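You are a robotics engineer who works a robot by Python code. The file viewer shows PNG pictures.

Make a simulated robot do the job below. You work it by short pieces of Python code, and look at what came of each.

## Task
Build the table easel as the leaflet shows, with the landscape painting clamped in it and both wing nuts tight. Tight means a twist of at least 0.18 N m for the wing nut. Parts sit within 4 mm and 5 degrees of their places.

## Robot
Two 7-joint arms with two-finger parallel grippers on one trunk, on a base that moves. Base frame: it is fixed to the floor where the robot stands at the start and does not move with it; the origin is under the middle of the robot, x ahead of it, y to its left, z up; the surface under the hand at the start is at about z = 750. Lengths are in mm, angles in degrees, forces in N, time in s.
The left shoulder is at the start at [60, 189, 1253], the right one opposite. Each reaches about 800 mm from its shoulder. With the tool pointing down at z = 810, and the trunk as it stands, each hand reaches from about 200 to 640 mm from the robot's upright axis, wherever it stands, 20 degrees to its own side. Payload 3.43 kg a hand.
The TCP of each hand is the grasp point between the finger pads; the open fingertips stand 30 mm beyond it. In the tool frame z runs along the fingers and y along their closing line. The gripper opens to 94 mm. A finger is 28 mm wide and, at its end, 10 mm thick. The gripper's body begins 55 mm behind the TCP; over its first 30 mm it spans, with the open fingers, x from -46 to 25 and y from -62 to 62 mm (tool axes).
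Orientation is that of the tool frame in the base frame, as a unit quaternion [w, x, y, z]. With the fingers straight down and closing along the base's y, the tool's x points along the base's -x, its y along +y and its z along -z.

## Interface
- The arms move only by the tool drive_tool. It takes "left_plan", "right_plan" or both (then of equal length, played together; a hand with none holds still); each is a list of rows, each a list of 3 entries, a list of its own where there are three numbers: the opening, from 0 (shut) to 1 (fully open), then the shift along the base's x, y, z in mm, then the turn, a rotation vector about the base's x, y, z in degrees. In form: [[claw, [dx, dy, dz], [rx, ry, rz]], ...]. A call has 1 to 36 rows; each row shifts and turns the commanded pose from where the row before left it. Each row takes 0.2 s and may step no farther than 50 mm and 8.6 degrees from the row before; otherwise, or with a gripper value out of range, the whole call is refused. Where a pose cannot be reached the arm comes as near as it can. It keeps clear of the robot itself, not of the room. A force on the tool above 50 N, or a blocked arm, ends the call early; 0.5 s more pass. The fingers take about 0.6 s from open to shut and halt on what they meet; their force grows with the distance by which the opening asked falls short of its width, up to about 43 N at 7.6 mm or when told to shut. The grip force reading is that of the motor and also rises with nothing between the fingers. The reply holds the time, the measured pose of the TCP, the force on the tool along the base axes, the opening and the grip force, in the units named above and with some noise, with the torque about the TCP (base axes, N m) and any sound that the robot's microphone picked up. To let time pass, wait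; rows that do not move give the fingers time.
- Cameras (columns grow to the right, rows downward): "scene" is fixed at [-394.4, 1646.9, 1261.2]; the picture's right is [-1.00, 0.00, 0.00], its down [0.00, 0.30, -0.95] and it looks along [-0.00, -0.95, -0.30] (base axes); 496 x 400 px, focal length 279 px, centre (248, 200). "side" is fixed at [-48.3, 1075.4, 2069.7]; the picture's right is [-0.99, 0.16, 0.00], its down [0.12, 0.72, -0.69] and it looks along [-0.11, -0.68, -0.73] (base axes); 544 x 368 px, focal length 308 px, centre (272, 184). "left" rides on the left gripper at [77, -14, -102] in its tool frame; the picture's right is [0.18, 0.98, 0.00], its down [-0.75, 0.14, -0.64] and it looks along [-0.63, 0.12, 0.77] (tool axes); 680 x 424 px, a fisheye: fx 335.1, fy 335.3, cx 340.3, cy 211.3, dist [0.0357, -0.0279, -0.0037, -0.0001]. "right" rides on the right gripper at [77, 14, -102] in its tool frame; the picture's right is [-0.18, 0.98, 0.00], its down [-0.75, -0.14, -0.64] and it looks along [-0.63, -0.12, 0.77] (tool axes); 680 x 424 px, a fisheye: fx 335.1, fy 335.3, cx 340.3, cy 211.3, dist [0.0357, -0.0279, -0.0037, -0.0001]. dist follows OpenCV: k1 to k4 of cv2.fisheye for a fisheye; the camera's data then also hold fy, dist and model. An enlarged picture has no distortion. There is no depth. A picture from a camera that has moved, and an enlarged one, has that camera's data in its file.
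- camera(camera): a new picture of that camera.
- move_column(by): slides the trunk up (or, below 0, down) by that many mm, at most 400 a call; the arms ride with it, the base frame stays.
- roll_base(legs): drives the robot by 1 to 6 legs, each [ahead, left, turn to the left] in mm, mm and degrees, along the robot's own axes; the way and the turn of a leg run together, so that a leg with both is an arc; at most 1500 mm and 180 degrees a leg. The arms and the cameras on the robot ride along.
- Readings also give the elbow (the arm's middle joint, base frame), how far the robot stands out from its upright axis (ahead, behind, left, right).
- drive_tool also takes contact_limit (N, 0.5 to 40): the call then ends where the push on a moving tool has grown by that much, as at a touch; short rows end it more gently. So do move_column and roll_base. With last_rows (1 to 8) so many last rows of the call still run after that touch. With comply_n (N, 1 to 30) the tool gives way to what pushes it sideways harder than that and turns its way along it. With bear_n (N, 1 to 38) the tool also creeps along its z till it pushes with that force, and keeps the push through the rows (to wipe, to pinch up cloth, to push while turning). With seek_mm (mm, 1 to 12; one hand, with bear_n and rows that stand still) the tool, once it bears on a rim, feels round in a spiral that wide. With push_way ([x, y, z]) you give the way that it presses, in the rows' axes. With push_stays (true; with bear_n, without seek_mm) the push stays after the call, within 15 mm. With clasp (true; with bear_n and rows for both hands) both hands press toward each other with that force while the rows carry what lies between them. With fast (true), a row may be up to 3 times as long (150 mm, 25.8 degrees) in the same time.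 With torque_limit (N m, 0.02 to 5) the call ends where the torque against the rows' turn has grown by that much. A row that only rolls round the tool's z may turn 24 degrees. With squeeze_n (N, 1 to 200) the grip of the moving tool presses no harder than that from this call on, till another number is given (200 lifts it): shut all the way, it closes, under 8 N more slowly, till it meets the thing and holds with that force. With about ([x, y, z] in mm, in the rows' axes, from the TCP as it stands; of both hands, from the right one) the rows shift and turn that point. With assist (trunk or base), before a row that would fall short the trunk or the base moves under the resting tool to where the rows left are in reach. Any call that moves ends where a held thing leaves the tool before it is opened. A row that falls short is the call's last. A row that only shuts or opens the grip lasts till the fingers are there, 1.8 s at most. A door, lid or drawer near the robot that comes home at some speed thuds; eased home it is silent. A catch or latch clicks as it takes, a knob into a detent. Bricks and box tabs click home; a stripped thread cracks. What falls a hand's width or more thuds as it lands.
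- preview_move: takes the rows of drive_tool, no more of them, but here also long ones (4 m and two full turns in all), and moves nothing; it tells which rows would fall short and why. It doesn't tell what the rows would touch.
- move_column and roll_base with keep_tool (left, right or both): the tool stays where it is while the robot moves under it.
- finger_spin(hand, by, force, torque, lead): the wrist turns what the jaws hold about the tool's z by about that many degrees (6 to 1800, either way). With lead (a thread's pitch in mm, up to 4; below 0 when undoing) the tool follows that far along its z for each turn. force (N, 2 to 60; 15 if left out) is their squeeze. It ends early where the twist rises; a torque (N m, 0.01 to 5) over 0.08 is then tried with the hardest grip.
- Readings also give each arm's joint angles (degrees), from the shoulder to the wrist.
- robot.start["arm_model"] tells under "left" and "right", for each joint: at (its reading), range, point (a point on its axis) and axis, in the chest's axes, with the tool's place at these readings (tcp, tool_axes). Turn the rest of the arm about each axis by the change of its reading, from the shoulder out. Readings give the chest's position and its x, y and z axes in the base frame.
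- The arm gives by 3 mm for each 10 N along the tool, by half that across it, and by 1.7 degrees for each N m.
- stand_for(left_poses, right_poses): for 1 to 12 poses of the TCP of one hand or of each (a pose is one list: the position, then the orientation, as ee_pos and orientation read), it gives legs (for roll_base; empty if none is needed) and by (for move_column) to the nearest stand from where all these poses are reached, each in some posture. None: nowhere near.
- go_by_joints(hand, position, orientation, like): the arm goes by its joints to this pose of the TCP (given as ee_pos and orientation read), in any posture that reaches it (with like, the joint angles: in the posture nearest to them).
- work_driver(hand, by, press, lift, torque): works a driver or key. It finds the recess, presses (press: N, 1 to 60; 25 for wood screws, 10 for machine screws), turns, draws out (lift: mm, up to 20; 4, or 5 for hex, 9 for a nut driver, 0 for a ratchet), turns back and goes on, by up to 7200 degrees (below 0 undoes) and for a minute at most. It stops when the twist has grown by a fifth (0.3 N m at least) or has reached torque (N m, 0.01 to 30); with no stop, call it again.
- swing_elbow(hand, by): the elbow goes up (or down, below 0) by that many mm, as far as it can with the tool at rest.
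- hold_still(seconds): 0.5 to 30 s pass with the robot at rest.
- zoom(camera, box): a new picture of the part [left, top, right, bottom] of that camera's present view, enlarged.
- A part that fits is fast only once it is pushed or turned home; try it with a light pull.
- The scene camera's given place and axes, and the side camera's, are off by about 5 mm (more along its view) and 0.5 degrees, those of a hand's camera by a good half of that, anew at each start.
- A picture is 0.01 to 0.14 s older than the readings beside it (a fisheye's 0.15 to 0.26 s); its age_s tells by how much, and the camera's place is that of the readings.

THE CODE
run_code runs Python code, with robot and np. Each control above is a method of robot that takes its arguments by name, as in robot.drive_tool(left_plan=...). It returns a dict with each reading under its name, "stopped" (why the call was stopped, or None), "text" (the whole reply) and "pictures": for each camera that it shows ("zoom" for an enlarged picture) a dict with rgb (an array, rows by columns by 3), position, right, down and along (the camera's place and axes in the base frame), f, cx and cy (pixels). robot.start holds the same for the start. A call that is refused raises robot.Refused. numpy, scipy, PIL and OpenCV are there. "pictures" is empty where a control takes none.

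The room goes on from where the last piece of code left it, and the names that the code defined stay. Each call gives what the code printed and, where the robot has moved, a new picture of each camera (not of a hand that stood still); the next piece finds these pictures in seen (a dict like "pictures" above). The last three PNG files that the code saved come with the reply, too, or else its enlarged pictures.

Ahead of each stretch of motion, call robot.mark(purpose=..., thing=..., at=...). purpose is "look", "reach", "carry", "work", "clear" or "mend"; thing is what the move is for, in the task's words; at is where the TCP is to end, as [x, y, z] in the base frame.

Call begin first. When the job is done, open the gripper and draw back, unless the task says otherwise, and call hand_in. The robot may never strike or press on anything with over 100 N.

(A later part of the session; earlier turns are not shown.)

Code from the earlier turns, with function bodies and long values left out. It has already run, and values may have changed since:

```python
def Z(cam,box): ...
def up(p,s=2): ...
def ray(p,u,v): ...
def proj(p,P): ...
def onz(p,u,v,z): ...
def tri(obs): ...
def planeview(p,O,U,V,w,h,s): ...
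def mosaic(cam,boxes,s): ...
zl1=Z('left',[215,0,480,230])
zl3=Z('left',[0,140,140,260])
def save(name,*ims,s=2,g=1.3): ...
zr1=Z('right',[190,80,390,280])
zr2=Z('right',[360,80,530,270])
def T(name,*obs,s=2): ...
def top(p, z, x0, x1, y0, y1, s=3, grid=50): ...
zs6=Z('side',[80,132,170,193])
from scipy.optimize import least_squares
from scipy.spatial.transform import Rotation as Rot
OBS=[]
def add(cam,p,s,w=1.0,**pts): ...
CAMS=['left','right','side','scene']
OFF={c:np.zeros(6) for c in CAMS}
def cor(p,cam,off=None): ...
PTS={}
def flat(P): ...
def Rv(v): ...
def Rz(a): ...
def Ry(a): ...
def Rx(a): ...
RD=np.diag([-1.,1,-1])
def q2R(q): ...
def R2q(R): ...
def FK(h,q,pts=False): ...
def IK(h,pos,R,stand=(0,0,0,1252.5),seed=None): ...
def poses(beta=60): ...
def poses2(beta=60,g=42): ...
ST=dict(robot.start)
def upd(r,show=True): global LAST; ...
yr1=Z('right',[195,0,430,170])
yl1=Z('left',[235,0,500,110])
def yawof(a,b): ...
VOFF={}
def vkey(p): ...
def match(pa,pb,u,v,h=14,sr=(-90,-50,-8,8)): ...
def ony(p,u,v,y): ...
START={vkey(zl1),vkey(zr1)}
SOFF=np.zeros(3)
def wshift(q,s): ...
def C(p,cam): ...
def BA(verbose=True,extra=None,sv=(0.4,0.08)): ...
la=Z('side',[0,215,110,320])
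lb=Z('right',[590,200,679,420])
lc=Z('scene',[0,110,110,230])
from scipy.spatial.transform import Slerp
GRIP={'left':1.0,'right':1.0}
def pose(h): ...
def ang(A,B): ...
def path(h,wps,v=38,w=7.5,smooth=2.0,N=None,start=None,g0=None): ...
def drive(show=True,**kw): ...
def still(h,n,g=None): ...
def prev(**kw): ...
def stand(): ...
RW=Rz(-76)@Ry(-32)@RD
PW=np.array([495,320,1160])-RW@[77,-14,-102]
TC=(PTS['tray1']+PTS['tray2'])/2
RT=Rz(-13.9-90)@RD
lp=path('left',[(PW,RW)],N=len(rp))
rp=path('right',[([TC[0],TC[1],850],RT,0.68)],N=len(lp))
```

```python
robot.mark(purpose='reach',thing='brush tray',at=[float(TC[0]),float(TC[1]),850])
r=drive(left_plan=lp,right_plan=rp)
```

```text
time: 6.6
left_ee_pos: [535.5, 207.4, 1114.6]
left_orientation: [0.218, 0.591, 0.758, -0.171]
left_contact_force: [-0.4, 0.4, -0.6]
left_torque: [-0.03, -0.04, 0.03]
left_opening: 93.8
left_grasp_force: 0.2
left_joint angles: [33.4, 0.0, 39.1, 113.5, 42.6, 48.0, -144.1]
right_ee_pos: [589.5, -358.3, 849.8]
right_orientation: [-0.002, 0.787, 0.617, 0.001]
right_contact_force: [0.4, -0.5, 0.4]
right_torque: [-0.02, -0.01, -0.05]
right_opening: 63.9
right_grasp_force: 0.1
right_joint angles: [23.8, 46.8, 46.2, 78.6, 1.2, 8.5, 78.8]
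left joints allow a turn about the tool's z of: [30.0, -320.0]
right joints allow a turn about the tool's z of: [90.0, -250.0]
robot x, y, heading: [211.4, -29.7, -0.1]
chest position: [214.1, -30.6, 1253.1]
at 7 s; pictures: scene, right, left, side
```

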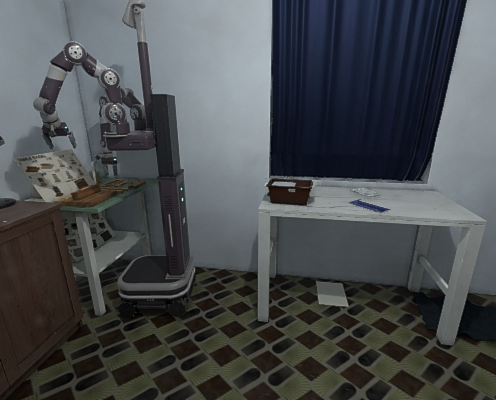

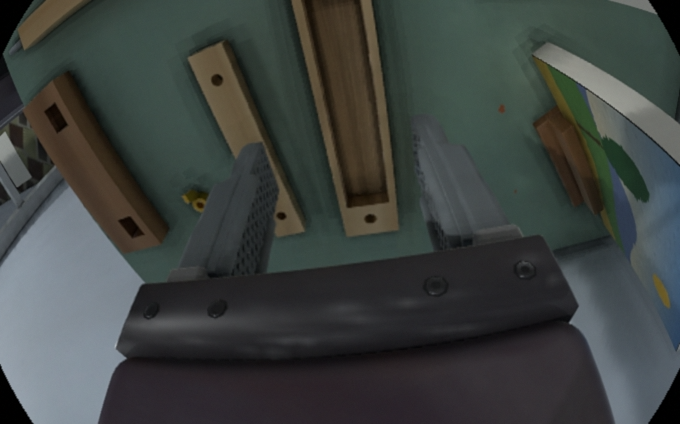

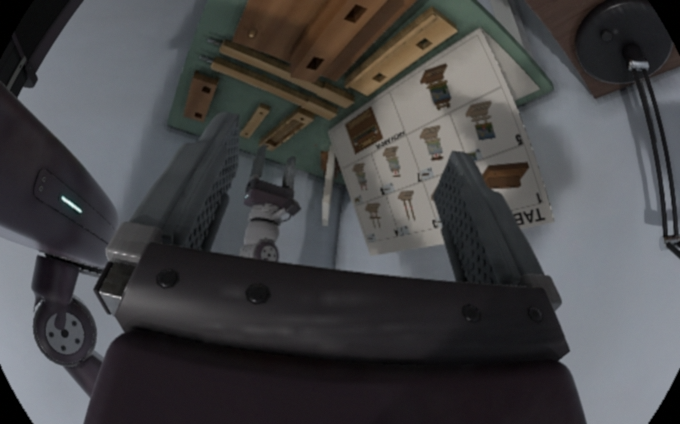

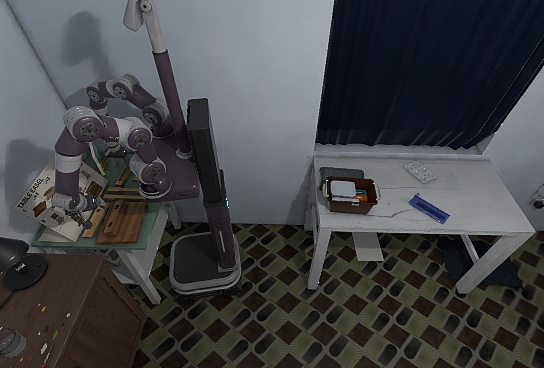

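```python
wr1=Z('right',[170,0,430,250]); wl1=Z('left',[225,0,465,130]); wr2=Z('right',[490,20,679,330])
save('a.png',wr1);save('b.png',wl1);save('c.png',wr2)
def camTCP(p,h):
    # tool pose implied by a picture's camera data
    M=CAMT[h]; R=np.stack([p['right'],p['down'],p['along']],1)@M[1].T
    return p['position']-R@M[0],R
CAMT={}
for h,p in(('left',zl1),('right',zr1)):
    Rt=q2R(robot.start[h+'_orientation']); Rc=np.stack([p['right'],p['down'],p['along']],1)
    CAMT[h]=(Rt.T@(p['position']-np.array(robot.start[h+'_ee_pos'])),Rt.T@Rc); print(CAMT[h][0])
print(camTCP(wr1,'right')[0],camTCP(wl1,'left')[0],camTCP(yr1,'right')[0],camTCP(yl1,'left')[0])
```

```text
[  78.4  -15.1 -100.5]
[  77.7   14.8 -100.3]
[ 590.3 -358.6  851.5] [ 535.7  207.5 1116.5] [ 530.7 -295.3 1011.1] [ 680.3  -25.1 1059.3]
at 7 s; pictures: a.png, b.png, c.png
```

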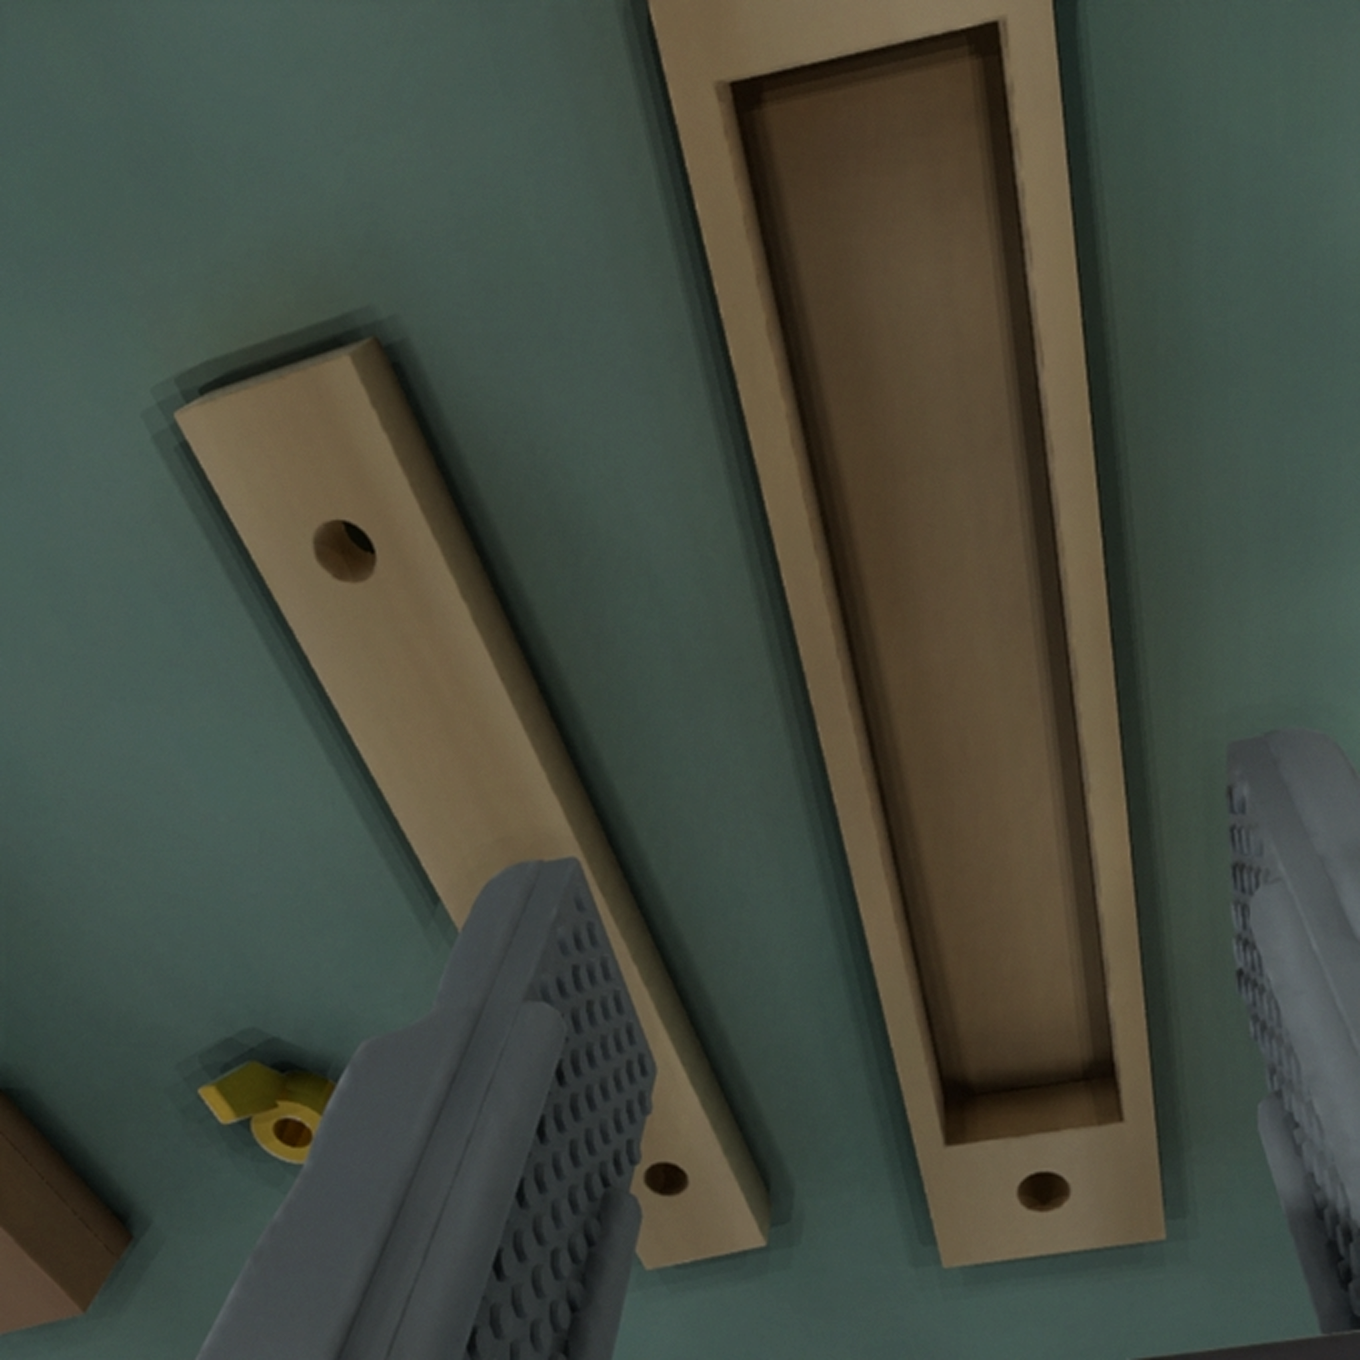

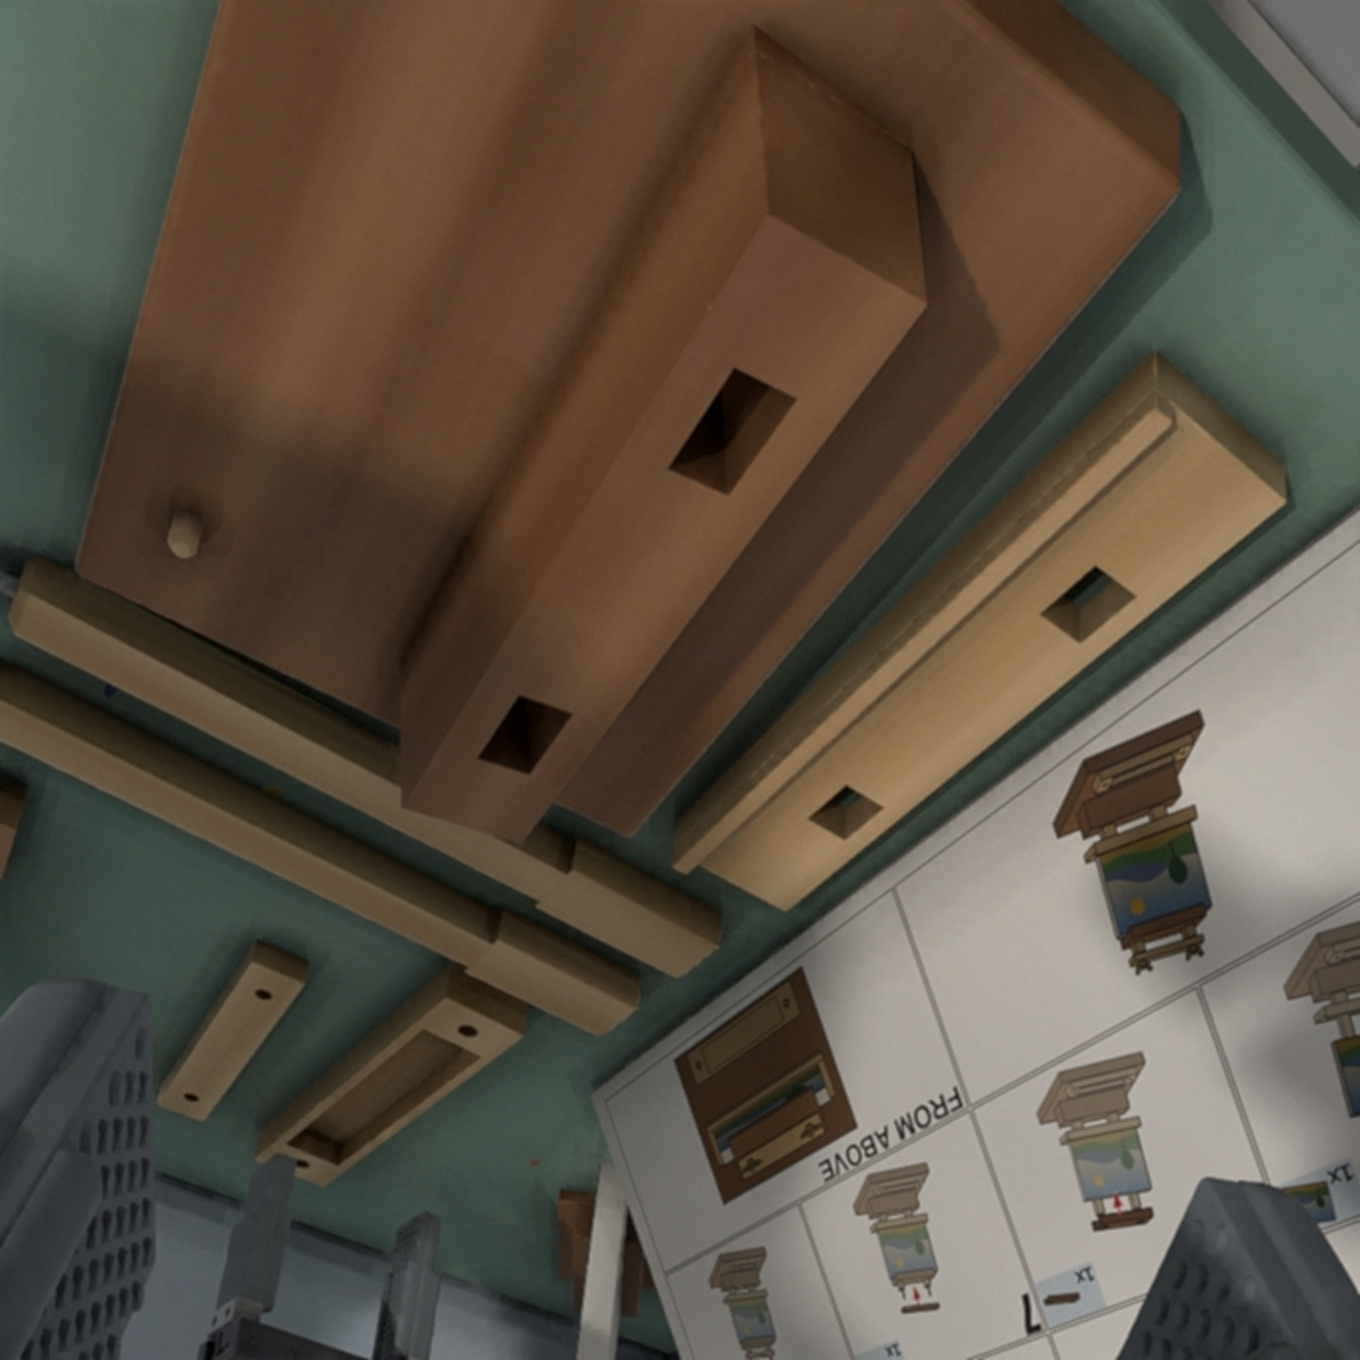

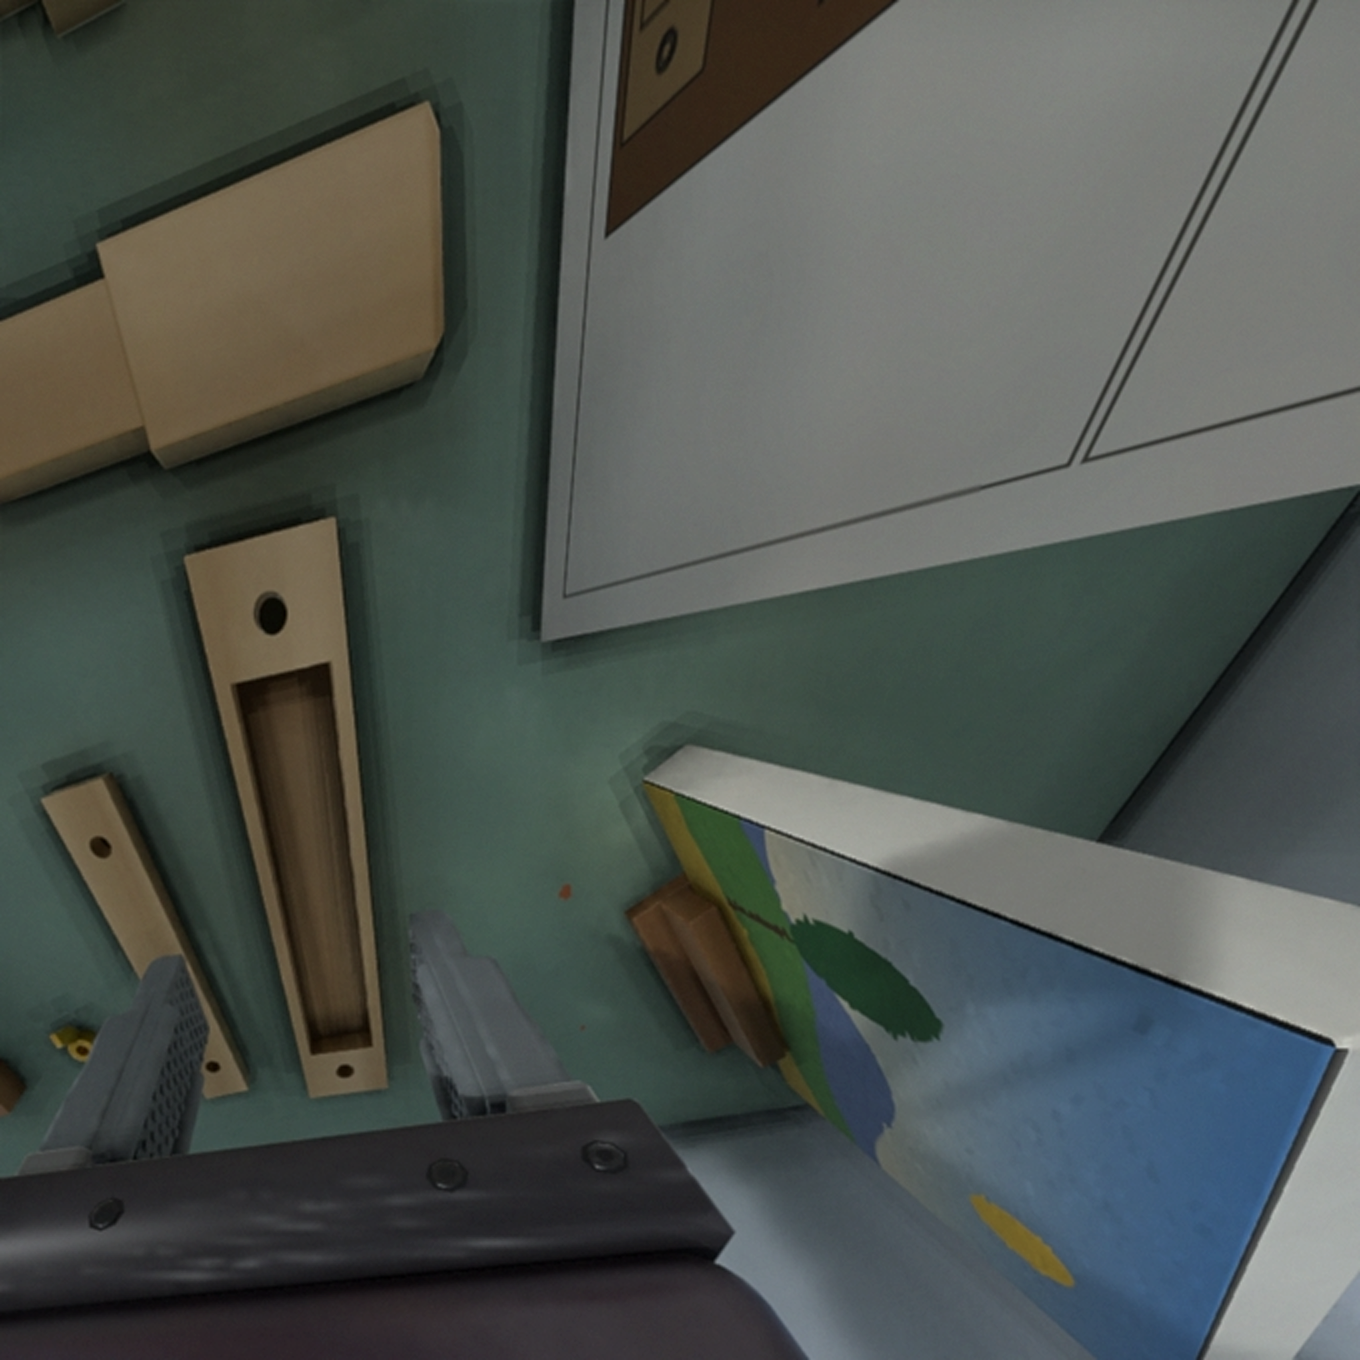

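```python
add('right',wr1,2,top2=(345,550),top1=(666,1179),topFL=(175,413),topBL=(352,352),topBR=(766,1243),tray1=(1043,1192),trayFR=(944,1267),trayBR=(1165,1239),nut1=(293,1132))
add('right',wr2,2,tray2=(270,612),trayFL=(186,556),trayBL=(335,517),u1sL=(98,245),u1sR=(152,450),leafBR=(542,641),pBLF=(644,780),pBLB=(691,744),pTLF=(1338,1048),spot2=(565,892))
add('right',yr1,2,spot2=(561,1266)); add('left',zl3,2,spot2=(941,469))
add('left',wl1,2,peg1=(182,546),blkFL=(769,213),blkBL=(926,303),blkFR=(402,804),blkBR=(522,843),hLFL=(734,367),hLBL=(796,401),hLBR=(728,494),hLFR=(668,468),hRFL=(520,695),hRBL=(572,714),hRBR=(529,774),hRFR=(479,757),
    ledBL=(1285,502),ledBR=(786,910),lLFL=(1096,566),lLBL=(1135,597),lLBR=(1081,642),lLFR=(1041,613),lRFL=(847,785),lRBL=(884,807),lRBR=(845,840),lRFR=(808,818),top2=(263,994),top1=(191,1097),tray2=(468,1031),leafBR=(591,1093),u2sR=(536,905),u1sR=(466,971),spot2=(534,1162))
OBS[:]=[o for o in OBS if not(o[1] is zl3 and o[2]=='pBLB') and not(o[1] is zs6 and o[2]=='pBLB')]
BA(extra=flat)
print(yawof('peg1','peg2'),yawof('blkFR','blkFL'),yawof('blkBR','blkBL'),yawof('tray1','tray2'),yawof('top1','top2'),yawof('ledBR','ledBL'))
```

```text
rms mm 0.26 [('right', 'peg1', 0.9), ('right', 'st1', 1.1), ('right', 'st2', 0.9), ('side', 'pTLF', 0.9), ('side', 'clBL', 1.0), ('side', 'clFL', 0.9), ('scene', 'clFL', 0.9), ('scene', 'peg2', 0.9), ('right', 'blkFR', 0.9), ('right', 'ledBL', 0.9)]
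stand ['-2.46', '1.42', '-0.03']
left [-2.7  1.8  1.5] ['-0.23', '-0.07', '-0.03']
right [-2.2  4.   1. ] ['0.09', '0.10', '0.01']
side [ 2.6 -1.2  1.9] ['-0.13', '0.11', '-0.19']
scene [2.8 3.8 8.3] ['0.26', '-0.11', '0.41']
  view [ 390.8  -10.6 1159.1] [-0.   0.2 -0.9] ['-0.03', '-0.08', '0.08']
  view [ 241.2 -249.8 1110.7] [0.  0.4 0. ] ['-0.06', '0.01', '-0.01']
  view [ 453.1 -280.6 1111.6] [ 0.8 -0.8  0.4] ['0.12', '0.05', '0.04']
  view [ 602.1  -40.1 1160. ] [-0.1 -0.1  0.3] ['0.06', '0.03', '-0.08']
  view [ 623.7 -287.2  952.1] [-0.   0.4 -0.4] ['-0.04', '-0.05', '-0.03']
  view [ 492.1  320.2 1159.9] [ 0.2 -0.   0.3] ['-0.05', '0.04', '0.01']
peg1 [468.2 -60.5 792.7]; peg2 [487.1 108.2 793.1]; blkFR [543.9 -83.7 830.9]; blkBR [583.  -88.1 825.3]; blkFL [566.4 114.  831.2]; blkBL [605.  110.  825.5]; hRFR [559.  -54.4 830.2]; hRFL [562.2 -26.6 830. ]; hRBL [578.  -28.3 827.4]; hRBR [574.8 -56.5 827.4]; hLFR [571.3  54.4 830.1]; hLFL [574.6  82.7 830. ]; hLBL [590.1  80.9 827.7]; hLBR [586.9  52.6 827.2]; ledBL [736.9  73.8 768.5]; lLFR [702.3  13.8 768. ]; lLFL [706.1  34.  767.7]; lLBL [722.4  31.1 767.6]; lLBR [718.5  10.8 767.7]; lRFR [683.8 -94.7 767.7]; lRFL [687.3 -74.1 767.8]; lRBL [703.5 -76.3 768.1]; lRBR [699.9 -97.5 767.7]; lipFL [686.3  82.3 773.8]; lipBL [692.5  81.  774.2]; leafBL [765.8  93.9 758.4]; tray1 [ 573.8 -443.9  771.5]; tray2 [ 614.9 -279.3  771.7]; trayFL [ 599.4 -260.1  771.2]; trayBR [ 589.5 -463.2  771.5]; trayBL [ 638.2 -269.9  771.5]; pTLF [ 712.4 -369.5  910.1]; pTLB [ 726.1 -364.3  910.6]; pTRF [ 780.7 -555.6  911.2]; pTRB [ 795.2 -551.4  911. ]; pBLF [ 712.6 -369.6  763. ]; leafBR [ 686.8 -318.   758.9]; trayFR [ 550.8 -453.2  771.5]; top1 [ 512.7 -418.7  765.8]; top2 [ 529.8 -310.3  765.6]; topFL [ 521.3 -288.7  765. ]; topBL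 [ 544.7 -292.6  765. ]; topBR [ 521.5 -440.1  765.4]; clFR [ 356.  -389.5  774.4]; clFL [ 376.4 -231.1  774.6]; clBL [ 426.3 -237.8  774.6]; clBR [ 406.5 -396.6  774.5]; nut1 [ 457.  -384.9  762.4]; cRFR [ 382.6 -378.6  775.1]; cRFL [ 385.4 -357.6  775.3]; cRBL [ 401.9 -359.7  775.6]; cRBR [ 399.2 -380.9  775.9]; cLFR [ 397.1 -269.7  774.6]; cLFL [ 400.  -248.9  774.6]; cLBL [ 416.1 -250.8  775.6]; cLBR [ 413.3 -271.7  775.8]; nut2 [ 425.9 -453.6  767.7]; u1sR [ 602.2 -241.4  769.4]; u1sL [ 607.6 -214.3  769.4]; u1fR [ 667.9 -254.8  769.9]; u1fL [ 673.8 -227.7  769.8]; u2sR [ 614.4 -186.8  769.1]; spot [ 451.1 -174.2  753.3]; u2sL [ 618.2 -159.9  770.1]; st1 [ 384.2 -181.3  761.1]; st2 [ 395.5 -130.3  761.7]; ledBR [ 700.2 -142.4  767.5]; spot2 [ 686.9 -404.7  754.2]; 
(-6.41, 169.8) (-6.51, 199.0) (-6.36, 199.4) (-14.01, 169.7) (-8.98, 109.7) (-9.63, 219.3)
at 7 s; pictures: none, as the robot has not moved
```

```python
for h in CAMT: CAMT[h]=(CAMT[h][0]+[0,0,-1.4],CAMT[h][1])
def toolcam(p,h):
    # the (corrected) camera expressed in the tool frame
    q=cor(p,h); t,R=camTCP(p,h); q=dict(q); q['position']=R.T@(q['position']-t)
    for k in('right','down','along'): q[k]=R.T@q[k]
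    return q
q=toolcam(wr1,'right'); print(q['position'])
print(onz(q,578/2,858/2,30),onz(q,1229/2,745/2,30),onz(q,657/2,1075/2,30),onz(q,1238/2,975/2,30))
q=toolcam(zr1,'right'); print(onz(q,345/2,503/2,30),onz(q,477/2,808/2,30)); q=toolcam(zr2,'right'); print(onz(q,621/2,304/2,30),onz(q,607/2,650/2,30))
q=toolcam(zl1,'left'); print(q['position'],onz(q,191/2,753/2,30),onz(q,1137/2,918/2,30),onz(q,1038/2,1127/2,30))
```

```text
[  74.5   11.9 -103.5]
[ 11.3 -35.1  30. ] [11.2 32.3 30. ] [-17.3 -35.4  30. ] [-16.   32.1  30. ]
[ 11.4 -50.5  30. ] [-16.9 -50.9  30. ]
[11.5 47.7 30. ] [-15.7  47.4  30. ]
[  75.6  -17.3 -101.9] [ 11.8 -49.6  30. ] [11.8 48.3 30. ] [-16.6  48.2  30. ]
at 7 s; pictures: none, as the robot has not moved
```

```python
FOB=[('right',wr1,578,858,1,-1,63.9),('right',wr1,1229,745,1,1,63.9),('right',wr1,657,1075,-1,-1,63.9),
     ('right',zr1,345,503,1,-1,94),('right',zr1,477,808,-1,-1,94),('right',zr2,621,304,1,1,94),('right',zr2,607,650,-1,1,94),
     ('left',zl1,191,753,1,-1,93.8),('left',zl1,1137,918,1,1,93.8),('left',zl1,1038,1127,-1,1,93.8)]
def toolcam(p,h,off=None):
    q=cor(p,h,off); t,R=camTCP(p,h); q=dict(q); q['position']=R.T@(q['position']-t)
    for k in('right','down','along'): q[k]=R.T@q[k]
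    return q
def fingres(off):
    A=[];b=[]
    for h,p,u,v,sx,sy,op in FOB:
        X=onz(toolcam(p,h,off[h]),u/2,v/2,30); A+=[[sx,0],[0,sy]]; b+=[X[0],X[1]-sy*op/2]
    A=np.array(A,float);b=np.array(b); x=np.linalg.lstsq(A,b,rcond=None)[0]
    global FING; FING=x
    return (b-A@x)/0.3
import inspect
def BA(verbose=True,extra=None,sv=(0.4,0.08)):
    cnt={}
    for o in OBS: cnt.setdefault(o[2],set()).add(vkey(o[1]))
    names=[n for n in cnt if len(cnt[n])>1]; idx={n:i for i,n in enumerate(names)}
    ob=[o for o in OBS if o[2] in idx]
    X0=[tri([(C(o[1],o[0]),o[3],o[4]) for o in ob if o[2]==n])[0] for n in names]
    groups={}
    for o in ob: groups.setdefault(id(o[1]),[]).append(o)
    views=list(dict.fromkeys(vkey(o[1]) for o in ob if o[0] in('left','right'))); nv=len(views); o0=27+6*nv
    sig={'left':[2]*3+[.25]*3,'right':[2]*3+[.25]*3,'side':[4,4,10,.4,.4,.4],'scene':[4,4,10,.4,.4,.4]}
    G=[(g[0][0],g[0][1],views.index(vkey(g[0][1])) if g[0][0] in('left','right') else None,[idx[o[2]] for o in g],np.array([[o[3],o[4]] for o in g]),np.array([o[5] for o in g]),g[0][0] in('side','scene') or vkey(g[0][1]) in START) for g in groups.values()]
    cache={}
    def f(x):
        off={c:x[6*i:6*i+6] for i,c in enumerate(CAMS)}; V=x[27:o0].reshape(-1,6); P=x[o0:].reshape(-1,3); r=[]
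        key=x[:o0].tobytes()
        if key not in cache:
            qs=[]
            for cam,p,vi,ii,uv,w,st in G:
                q=cor(p,cam,off[cam]+(0 if vi is None else V[vi])); qs.append(wshift(q,x[24:27]) if st else q)
            cache[key]=(qs,fingres(off))
        qs,fr=cache[key]
        for q,(cam,p,vi,ii,uv,w,st) in zip(qs,G):
            Pg=P[ii]; dist=(Pg-q['position'])@q['along']
            r.append(((proj(q,Pg)-uv)*(dist/q['f']*w)[:,None]/0.3).ravel())
        r+= [off[c]/sig[c] for c in CAMS]+[(V/np.array([sv[0]]*3+[sv[1]]*3)).ravel(),x[24:27]/[5,4,.4],fr]
        if extra: r.append(np.array(extra({n:P[i] for n,i in idx.items()})))
        return np.concatenate(r)
    s=least_squares(f,np.concatenate([OFF[c] for c in CAMS]+[SOFF]+[VOFF.get(v,np.zeros(6)) for v in views]+X0),loss='soft_l1',f_scale=2.5,max_nfev=12)
    for i,c in enumerate(CAMS): OFF[c]=s.x[6*i:6*i+6]
    SOFF[:]=s.x[24:27]
    for i,v in enumerate(views): VOFF[v]=s.x[27+6*i:33+6*i]
    for n,i in idx.items(): PTS[n]=s.x[o0+3*i:o0+3+3*i]
    r=f(s.x); k=0; bad=[]
    for g in groups.values():
        for o in g:
            e=np.hypot(r[k],r[k+1])*0.3/o[5]; k+=2
            if e>0.8: bad.append((o[0],o[2],round(float(e),1)))
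    print('rms mm',round(float(np.sqrt(np.mean(r[:k]**2))*0.3),2),bad); print('stand',['%.2f'%a for a in SOFF],'fing',fingres(OFF)*0.3,FING)
    for c in CAMS: print(c,np.round(OFF[c][:3],1),['%.2f'%a for a in OFF[c][3:]])
    for v in views: print('  view',np.array(v[:3]),np.round(VOFF[v][:3],1),['%.2f'%a for a in VOFF[v][3:]])
    if verbose:
        for n in names:
            if verbose is True or any(n.startswith(v) for v in verbose): print(n,PTS[n],end='; ')
    print()
BA(extra=flat,verbose=['peg','tray','spot','h','u'])
print(toolcam(wr1,'right')['position'],toolcam(wl1,'left')['position'])
print(yawof('peg1','peg2'),yawof('blkFR','blkFL'),yawof('blkBR','blkBL'),yawof('tray1','tray2'),yawof('top1','top2'),yawof('ledBR','ledBL'))
```

```text
rms mm 0.26 [('right', 'peg1', 0.9), ('right', 'st1', 1.1), ('right', 'st2', 0.9), ('side', 'clBL', 1.1), ('side', 'clFL', 0.8), ('scene', 'clFL', 0.8), ('scene', 'peg2', 1.0), ('right', 'blkFR', 0.9), ('right', 'ledBL', 1.0), ('left', 'ledBL', 0.8)]
stand ['-1.42', '0.39', '-0.03'] fing [-0.1  0.1 -0.3  0.  -0.5 -0.2 -0.   0.2 -0.1 -0.2  0.   0.   0.9 -0.3  0.1 -0.2  0.1  0.  -0.3 -0.1] [13.7  0.9]
left [-1.6 -0.4  3.4] ['-0.24', '-0.09', '-0.01']
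right [-1.4  1.2  3.3] ['0.11', '0.14', '0.10']
side [ 3.1 -0.2  2.6] ['-0.21', '0.13', '-0.18']
scene [3.  5.2 6.4] ['0.18', '-0.09', '0.43']
  view [ 390.8  -10.6 1159.1] [ 0.   0.2 -0.5] ['-0.04', '-0.05', '0.12']
  view [ 241.2 -249.8 1110.7] [ 0.1  0.4 -0.1] ['-0.07', '0.00', '-0.03']
  view [ 453.1 -280.6 1111.6] [ 0.2 -0.2  0.8] ['0.05', '0.01', '0.02']
  view [ 602.1  -40.1 1160. ] [-0.4  0.1  0.8] ['-0.02', '-0.05', '-0.13']
  view [ 623.7 -287.2  952.1] [-0.8  0.7 -0.1] ['-0.06', '-0.04', '-0.04']
  view [ 492.1  320.2 1159.9] [ 0.  -0.3 -0.2] ['0.02', '0.05', '0.02']
peg1 [468.7 -60.3 789.5]; peg2 [487.8 108.5 790. ]; hRFR [559.6 -54.1 827.1]; hRFL [562.8 -26.4 826.9]; hRBL [578.5 -28.1 824.3]; hRBR [575.3 -56.2 824.2]; hLFR [571.9  54.6 827. ]; hLFL [575.2  82.9 826.9]; hLBL [590.7  81.1 824.6]; hLBR [587.6  52.7 824.1]; tray1 [ 574.2 -443.8  767.9]; tray2 [ 615.4 -279.1  768.2]; trayFL [ 599.9 -259.9  767.7]; trayBR [ 589.9 -463.1  767.9]; trayBL [ 638.6 -269.7  768.1]; trayFR [ 551.1 -453.   767.9]; u1sR [ 602.7 -241.2  765.9]; u1sL [ 608.1 -214.1  766.1]; u1fR [ 668.5 -254.7  766.4]; u1fL [ 674.3 -227.6  766.4]; u2sR [ 615.  -186.7  765.7]; spot [ 451.5 -173.9  749.9]; u2sL [ 618.8 -159.7  766.7]; spot2 [ 687.5 -404.7  750.5]; 
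[  75.    12.9 -100. ] [ 76.3 -16.3 -99. ]
(-6.46, 169.8) (-6.55, 198.9) (-6.4, 199.3) (-14.05, 169.8) (-9.02, 109.8) (-9.62, 219.6)
at 7 s; pictures: none, as the robot has not moved
```

```python
def pose(h):
    p=robot.camera(camera=h)['pictures'][h]; t,R=camTCP(p,h); u_,_,vt=np.linalg.svd(R); return t,u_@vt
TC=(PTS['tray1']+PTS['tray2'])/2; RT=Rz(-14.05-90)@RD
robot.mark(purpose='reach',thing='brush tray',at=[float(TC[0]),float(TC[1]),783])
rp=path('right',[([TC[0],TC[1],815],RT,0.62),([TC[0],TC[1],783],RT,0.62,20)],v=25,smooth=1.5)+still('right',2,0.0)
r=drive(right_plan=rp,squeeze_n=35)
print(pose('right')[0])
g1=Z('right',[230,0,450,200]); save('a.png',g1)
```

```text
time: 9.1
left_ee_pos: [535.5, 207.3, 1114.5]
left_orientation: [0.218, 0.591, 0.758, -0.171]
left_contact_force: [-0.2, 0.2, 0.1]
left_mean force: [-0.3, -0.18, 0.03]
left_torque: [-0.01, 0.0, -0.01]
left_opening: 93.8
left_grasp_force: 0.1
left_joint angles: [33.4, 0.0, 39.1, 113.5, 42.6, 48.0, -144.1]
right_ee_pos: [593.0, -360.4, 783.5]
right_orientation: [0.003, 0.79, 0.613, -0.001]
right_contact_force: [-0.9, 0.3, -0.9]
right_mean force: [0.31, -0.09, 0.15]
right_torque: [0.08, -0.01, 0.02]
right_opening: 40.0
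right_grasp_force: 34.5
right_joint angles: [23.7, 61.2, 43.8, 68.3, -1.8, 6.4, 82.4]
right joints allow a turn about the tool's z of: [90.0, -360.0]
robot x, y, heading: [211.4, -29.7, -0.1]
chest position: [214.2, -30.7, 1253.1]
[ 592.3 -361.1  783.8]
at 9 s; pictures: scene, right, side, a.png
```

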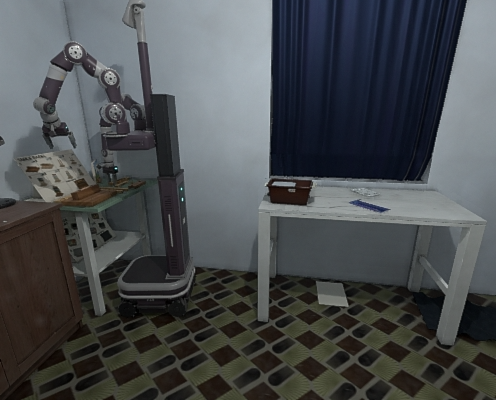

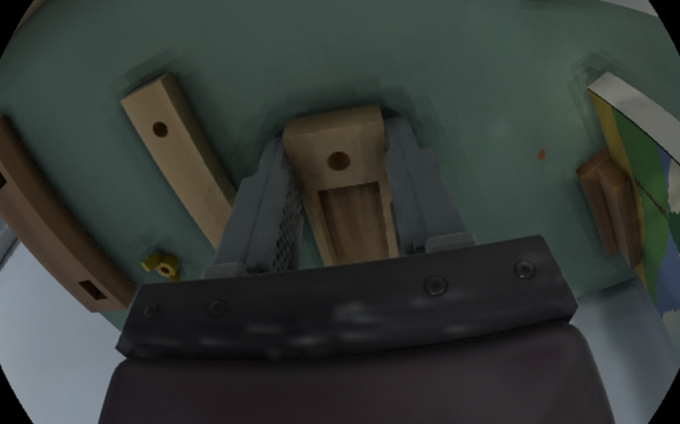

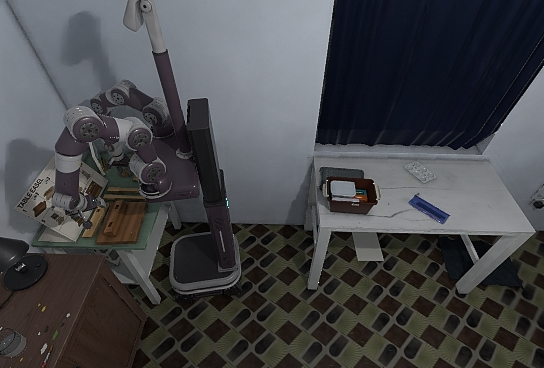

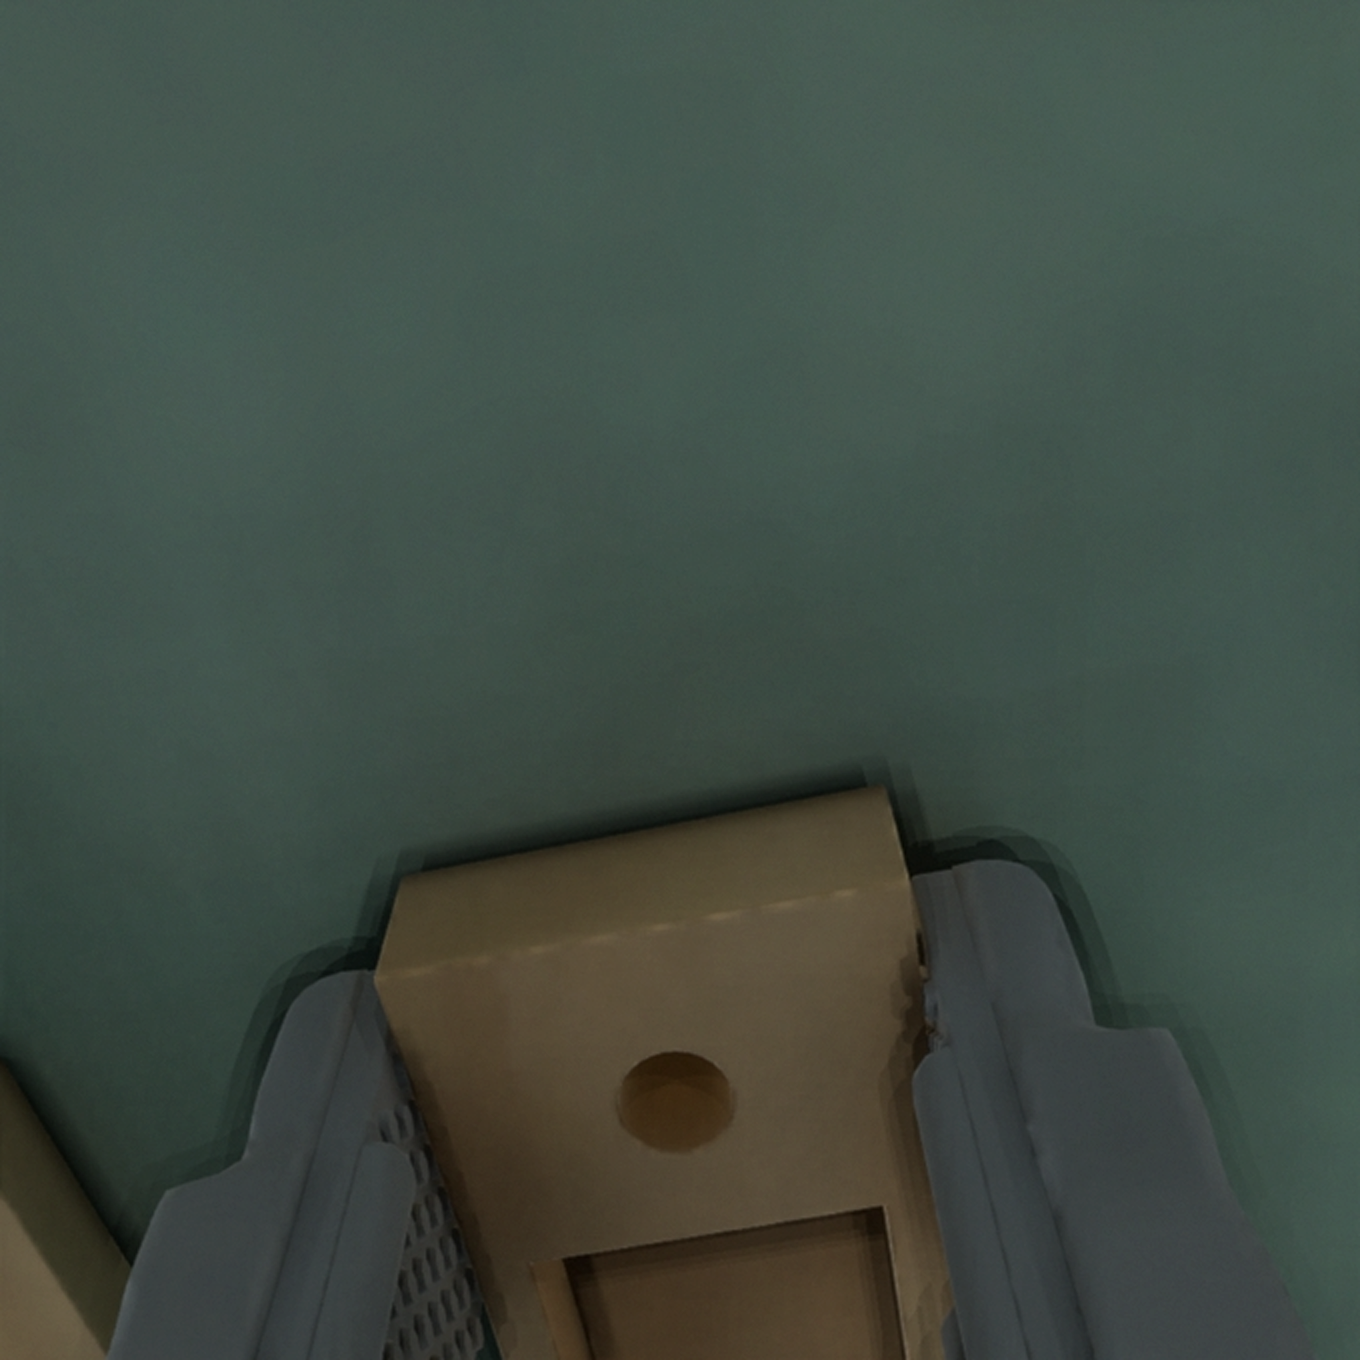

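```python
ga=Z('left',[235,95,335,195]); gb=Z('side',[85,140,175,201]); gc=Z('scene',[85,150,165,214]); gd=robot.camera(camera='right')['pictures']['right']
save('a.png',ga,gd,s=1.4); save('b.png',gb,gc,s=1.8)
q=toolcam(g1,'right'); print(onz(q,676/2,1102/2,15.5),onz(q,376/2,975/2,15.5),onz(q,908/2,882/2,15.5),onz(q,401/2,877/2,33.5),onz(q,884/2,787/2,33.5))
print(r['text'])
```

```text
[ 5.7  0.1 15.5] [ 20.3 -19.4  15.5] [20.3 19.5 15.5] [ 19.9 -19.8  33.5] [20.  19.5 33.5]
time: 9.1
left_ee_pos: [535.5, 207.3, 1114.5]
left_orientation: [0.218, 0.591, 0.758, -0.171]
left_contact_force: [-0.2, 0.2, 0.1]
left_mean force: [-0.3, -0.18, 0.03]
left_torque: [-0.01, 0.0, -0.01]
left_opening: 93.8
left_grasp_force: 0.1
left_joint angles: [33.4, 0.0, 39.1, 113.5, 42.6, 48.0, -144.1]
left_elbow: [376.4, 229.0, 1514.6]
right_ee_pos: [593.0, -360.4, 783.5]
right_orientation: [0.003, 0.79, 0.613, -0.001]
right_contact_force: [-0.9, 0.3, -0.9]
right_mean force: [0.31, -0.09, 0.15]
right_torque: [0.08, -0.01, 0.02]
right_opening: 40.0
right_grasp_force: 34.5
right_joint angles: [23.7, 61.2, 43.8, 68.3, -1.8, 6.4, 82.4]
right_elbow: [532.9, -333.2, 1254.8]
right joints allow a turn about the tool's z of: [90.0, -360.0]
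trunk travel left (down, up): [-825.0, 165.0]
robot x, y, heading: [211.4, -29.7, -0.1]
stands out: [437.0, 251.0, 401.0, 379.0]
chest position: [214.2, -30.7, 1253.1]
chest axes: [[1.0, -0.0001, -0.0014], [0.0001, 1.0, 0.0002], [0.0014, -0.0002, 1.0]]
at 9 s; pictures: a.png, b.png
```

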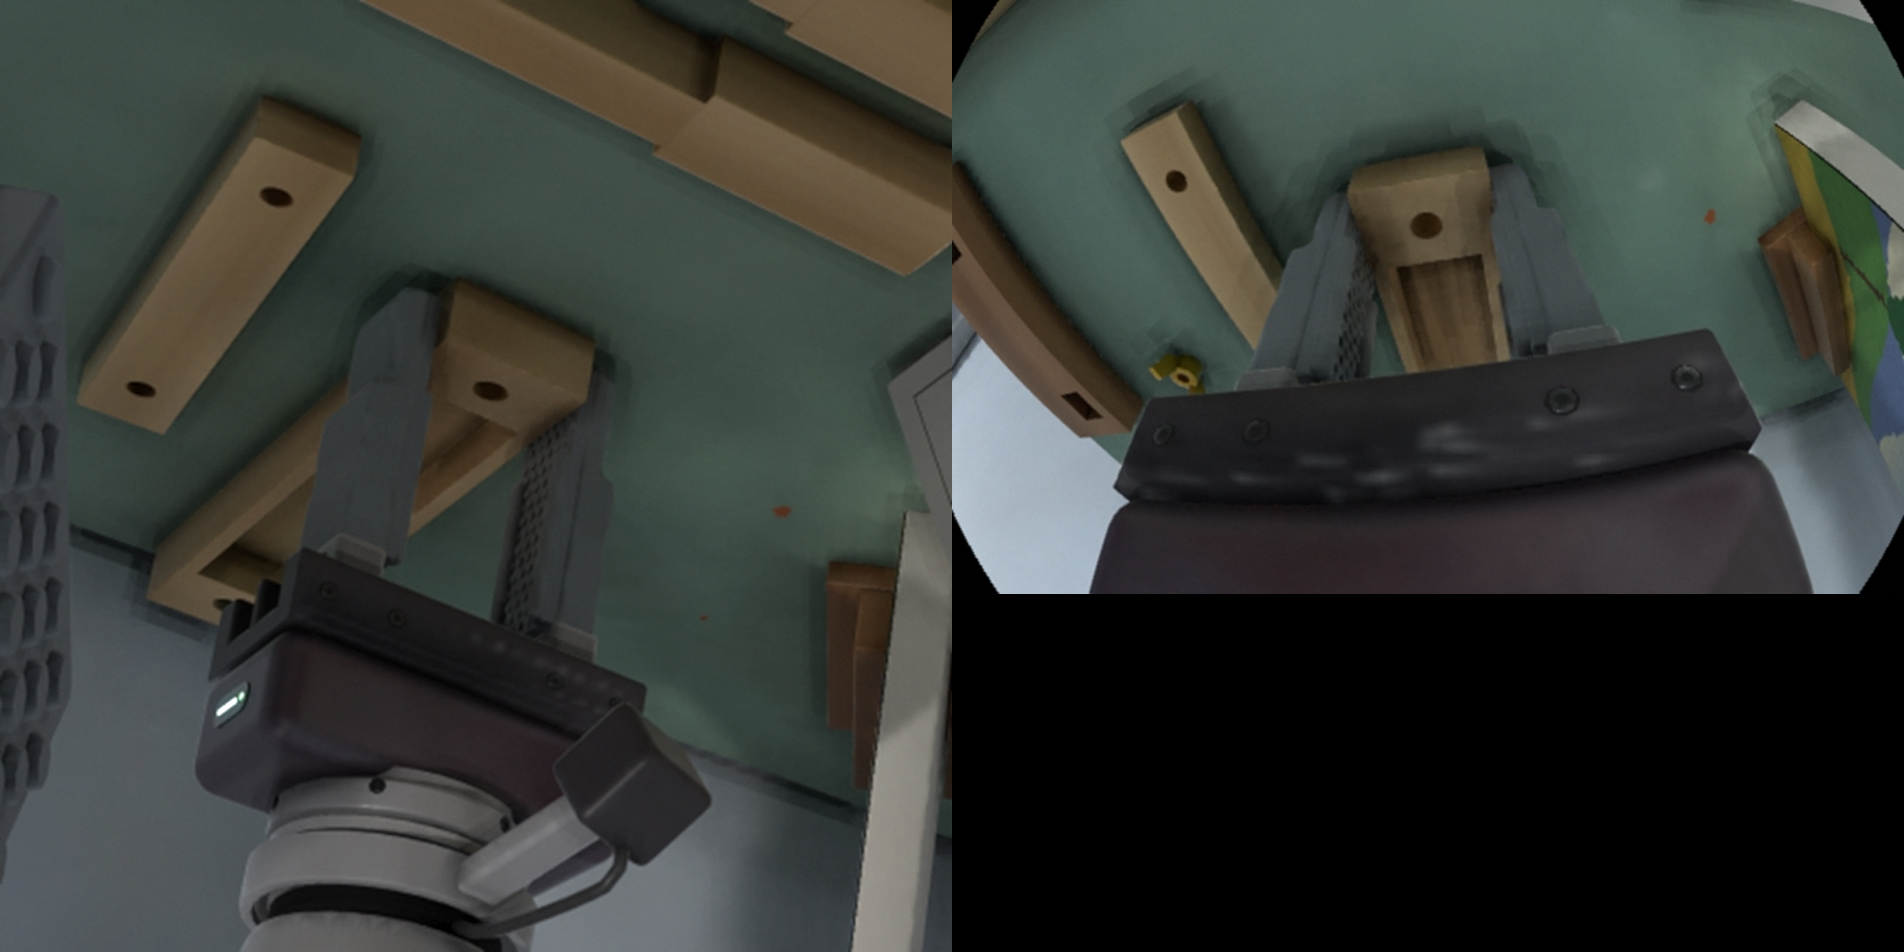

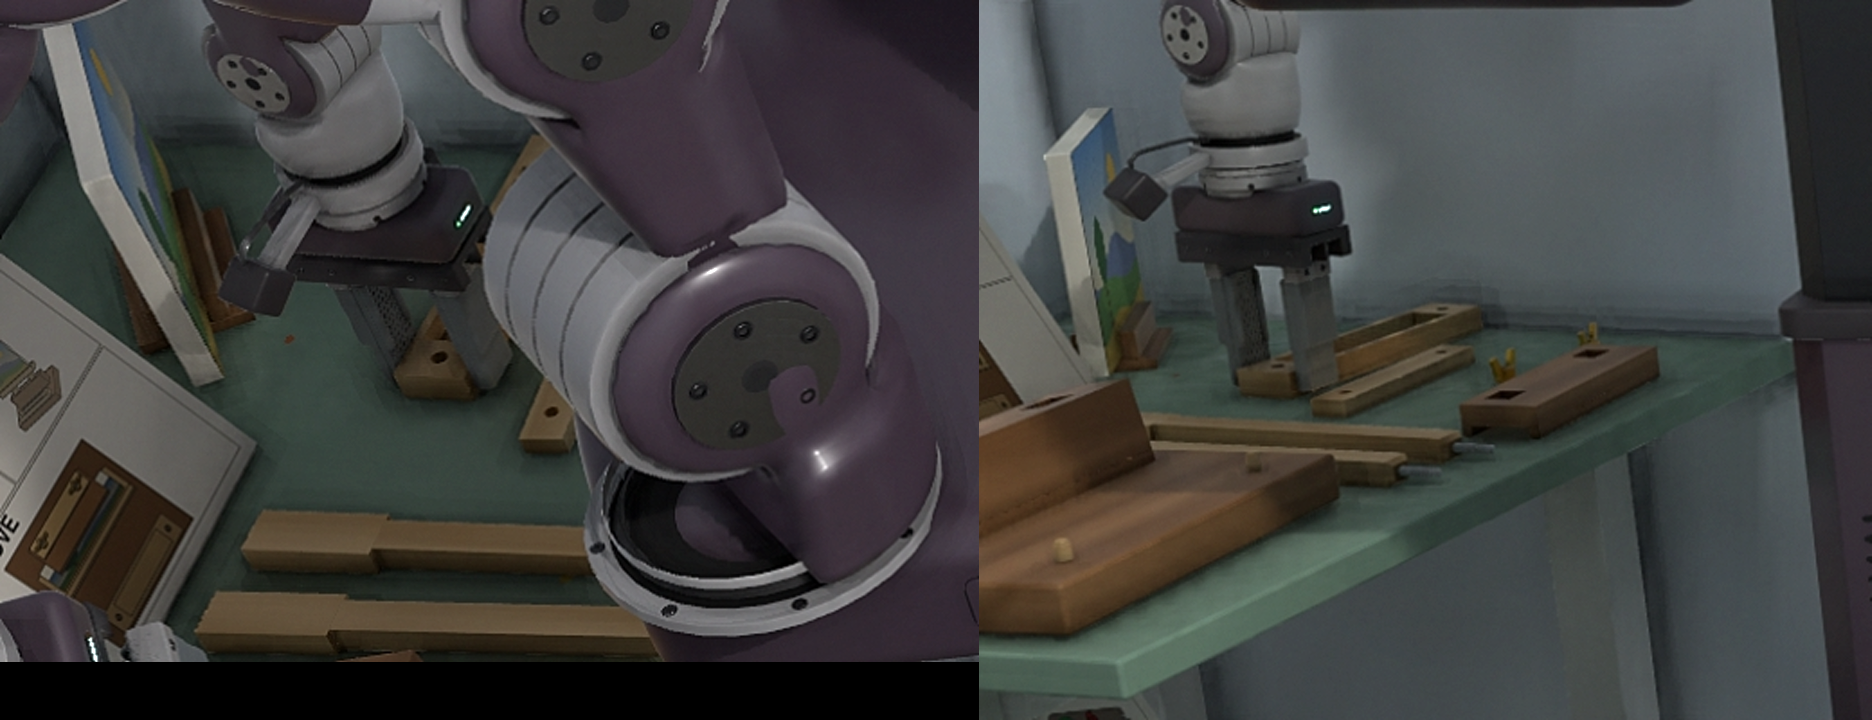

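```python
p,R=pose('right')
tc=p+R@[5.7-84.9,0,0]; tc[2]=783.5; print(tc)
robot.mark(purpose='mend',thing='brush tray',at=[float(a) for a in tc])
rp=still('right',1,0.57)+path('right',[(p+R@[-40,0,-4],R,0.57),(tc,R,0.57)],v=25,smooth=1.5,g0=0.57)
r=drive(right_plan=rp)
print(pose('right')[0])
g1=Z('right',[230,0,450,200]); save('a.png',g1,Z('left',[215,95,335,215]),s=1.4)
```

```text
[ 572.6 -437.8  783.5]
time: 11.0
left_ee_pos: [535.6, 207.1, 1114.8]
left_orientation: [0.218, 0.591, 0.758, -0.171]
left_contact_force: [-0.3, -0.5, 0.2]
left_torque: [0.02, 0.05, -0.01]
left_opening: 93.8
left_grasp_force: 0.1
left_joint angles: [33.4, 0.0, 39.0, 113.5, 42.6, 48.0, -144.0]
right_ee_pos: [575.0, -436.8, 784.6]
right_orientation: [0.002, 0.79, 0.613, 0.0]
right_contact_force: [1.2, 0.3, -1.1]
right_torque: [0.04, 0.0, 0.0]
right_opening: 53.6
right_grasp_force: 0.0
right_joint angles: [35.9, 64.0, 40.5, 65.1, -0.6, 10.2, 69.1]
right joints allow a turn about the tool's z of: [100.0, -240.0]
robot x, y, heading: [211.4, -29.7, -0.1]
chest position: [214.0, -31.0, 1253.1]
[ 573.9 -438.6  783.9]
at 11 s; pictures: scene, right, side, a.png
```

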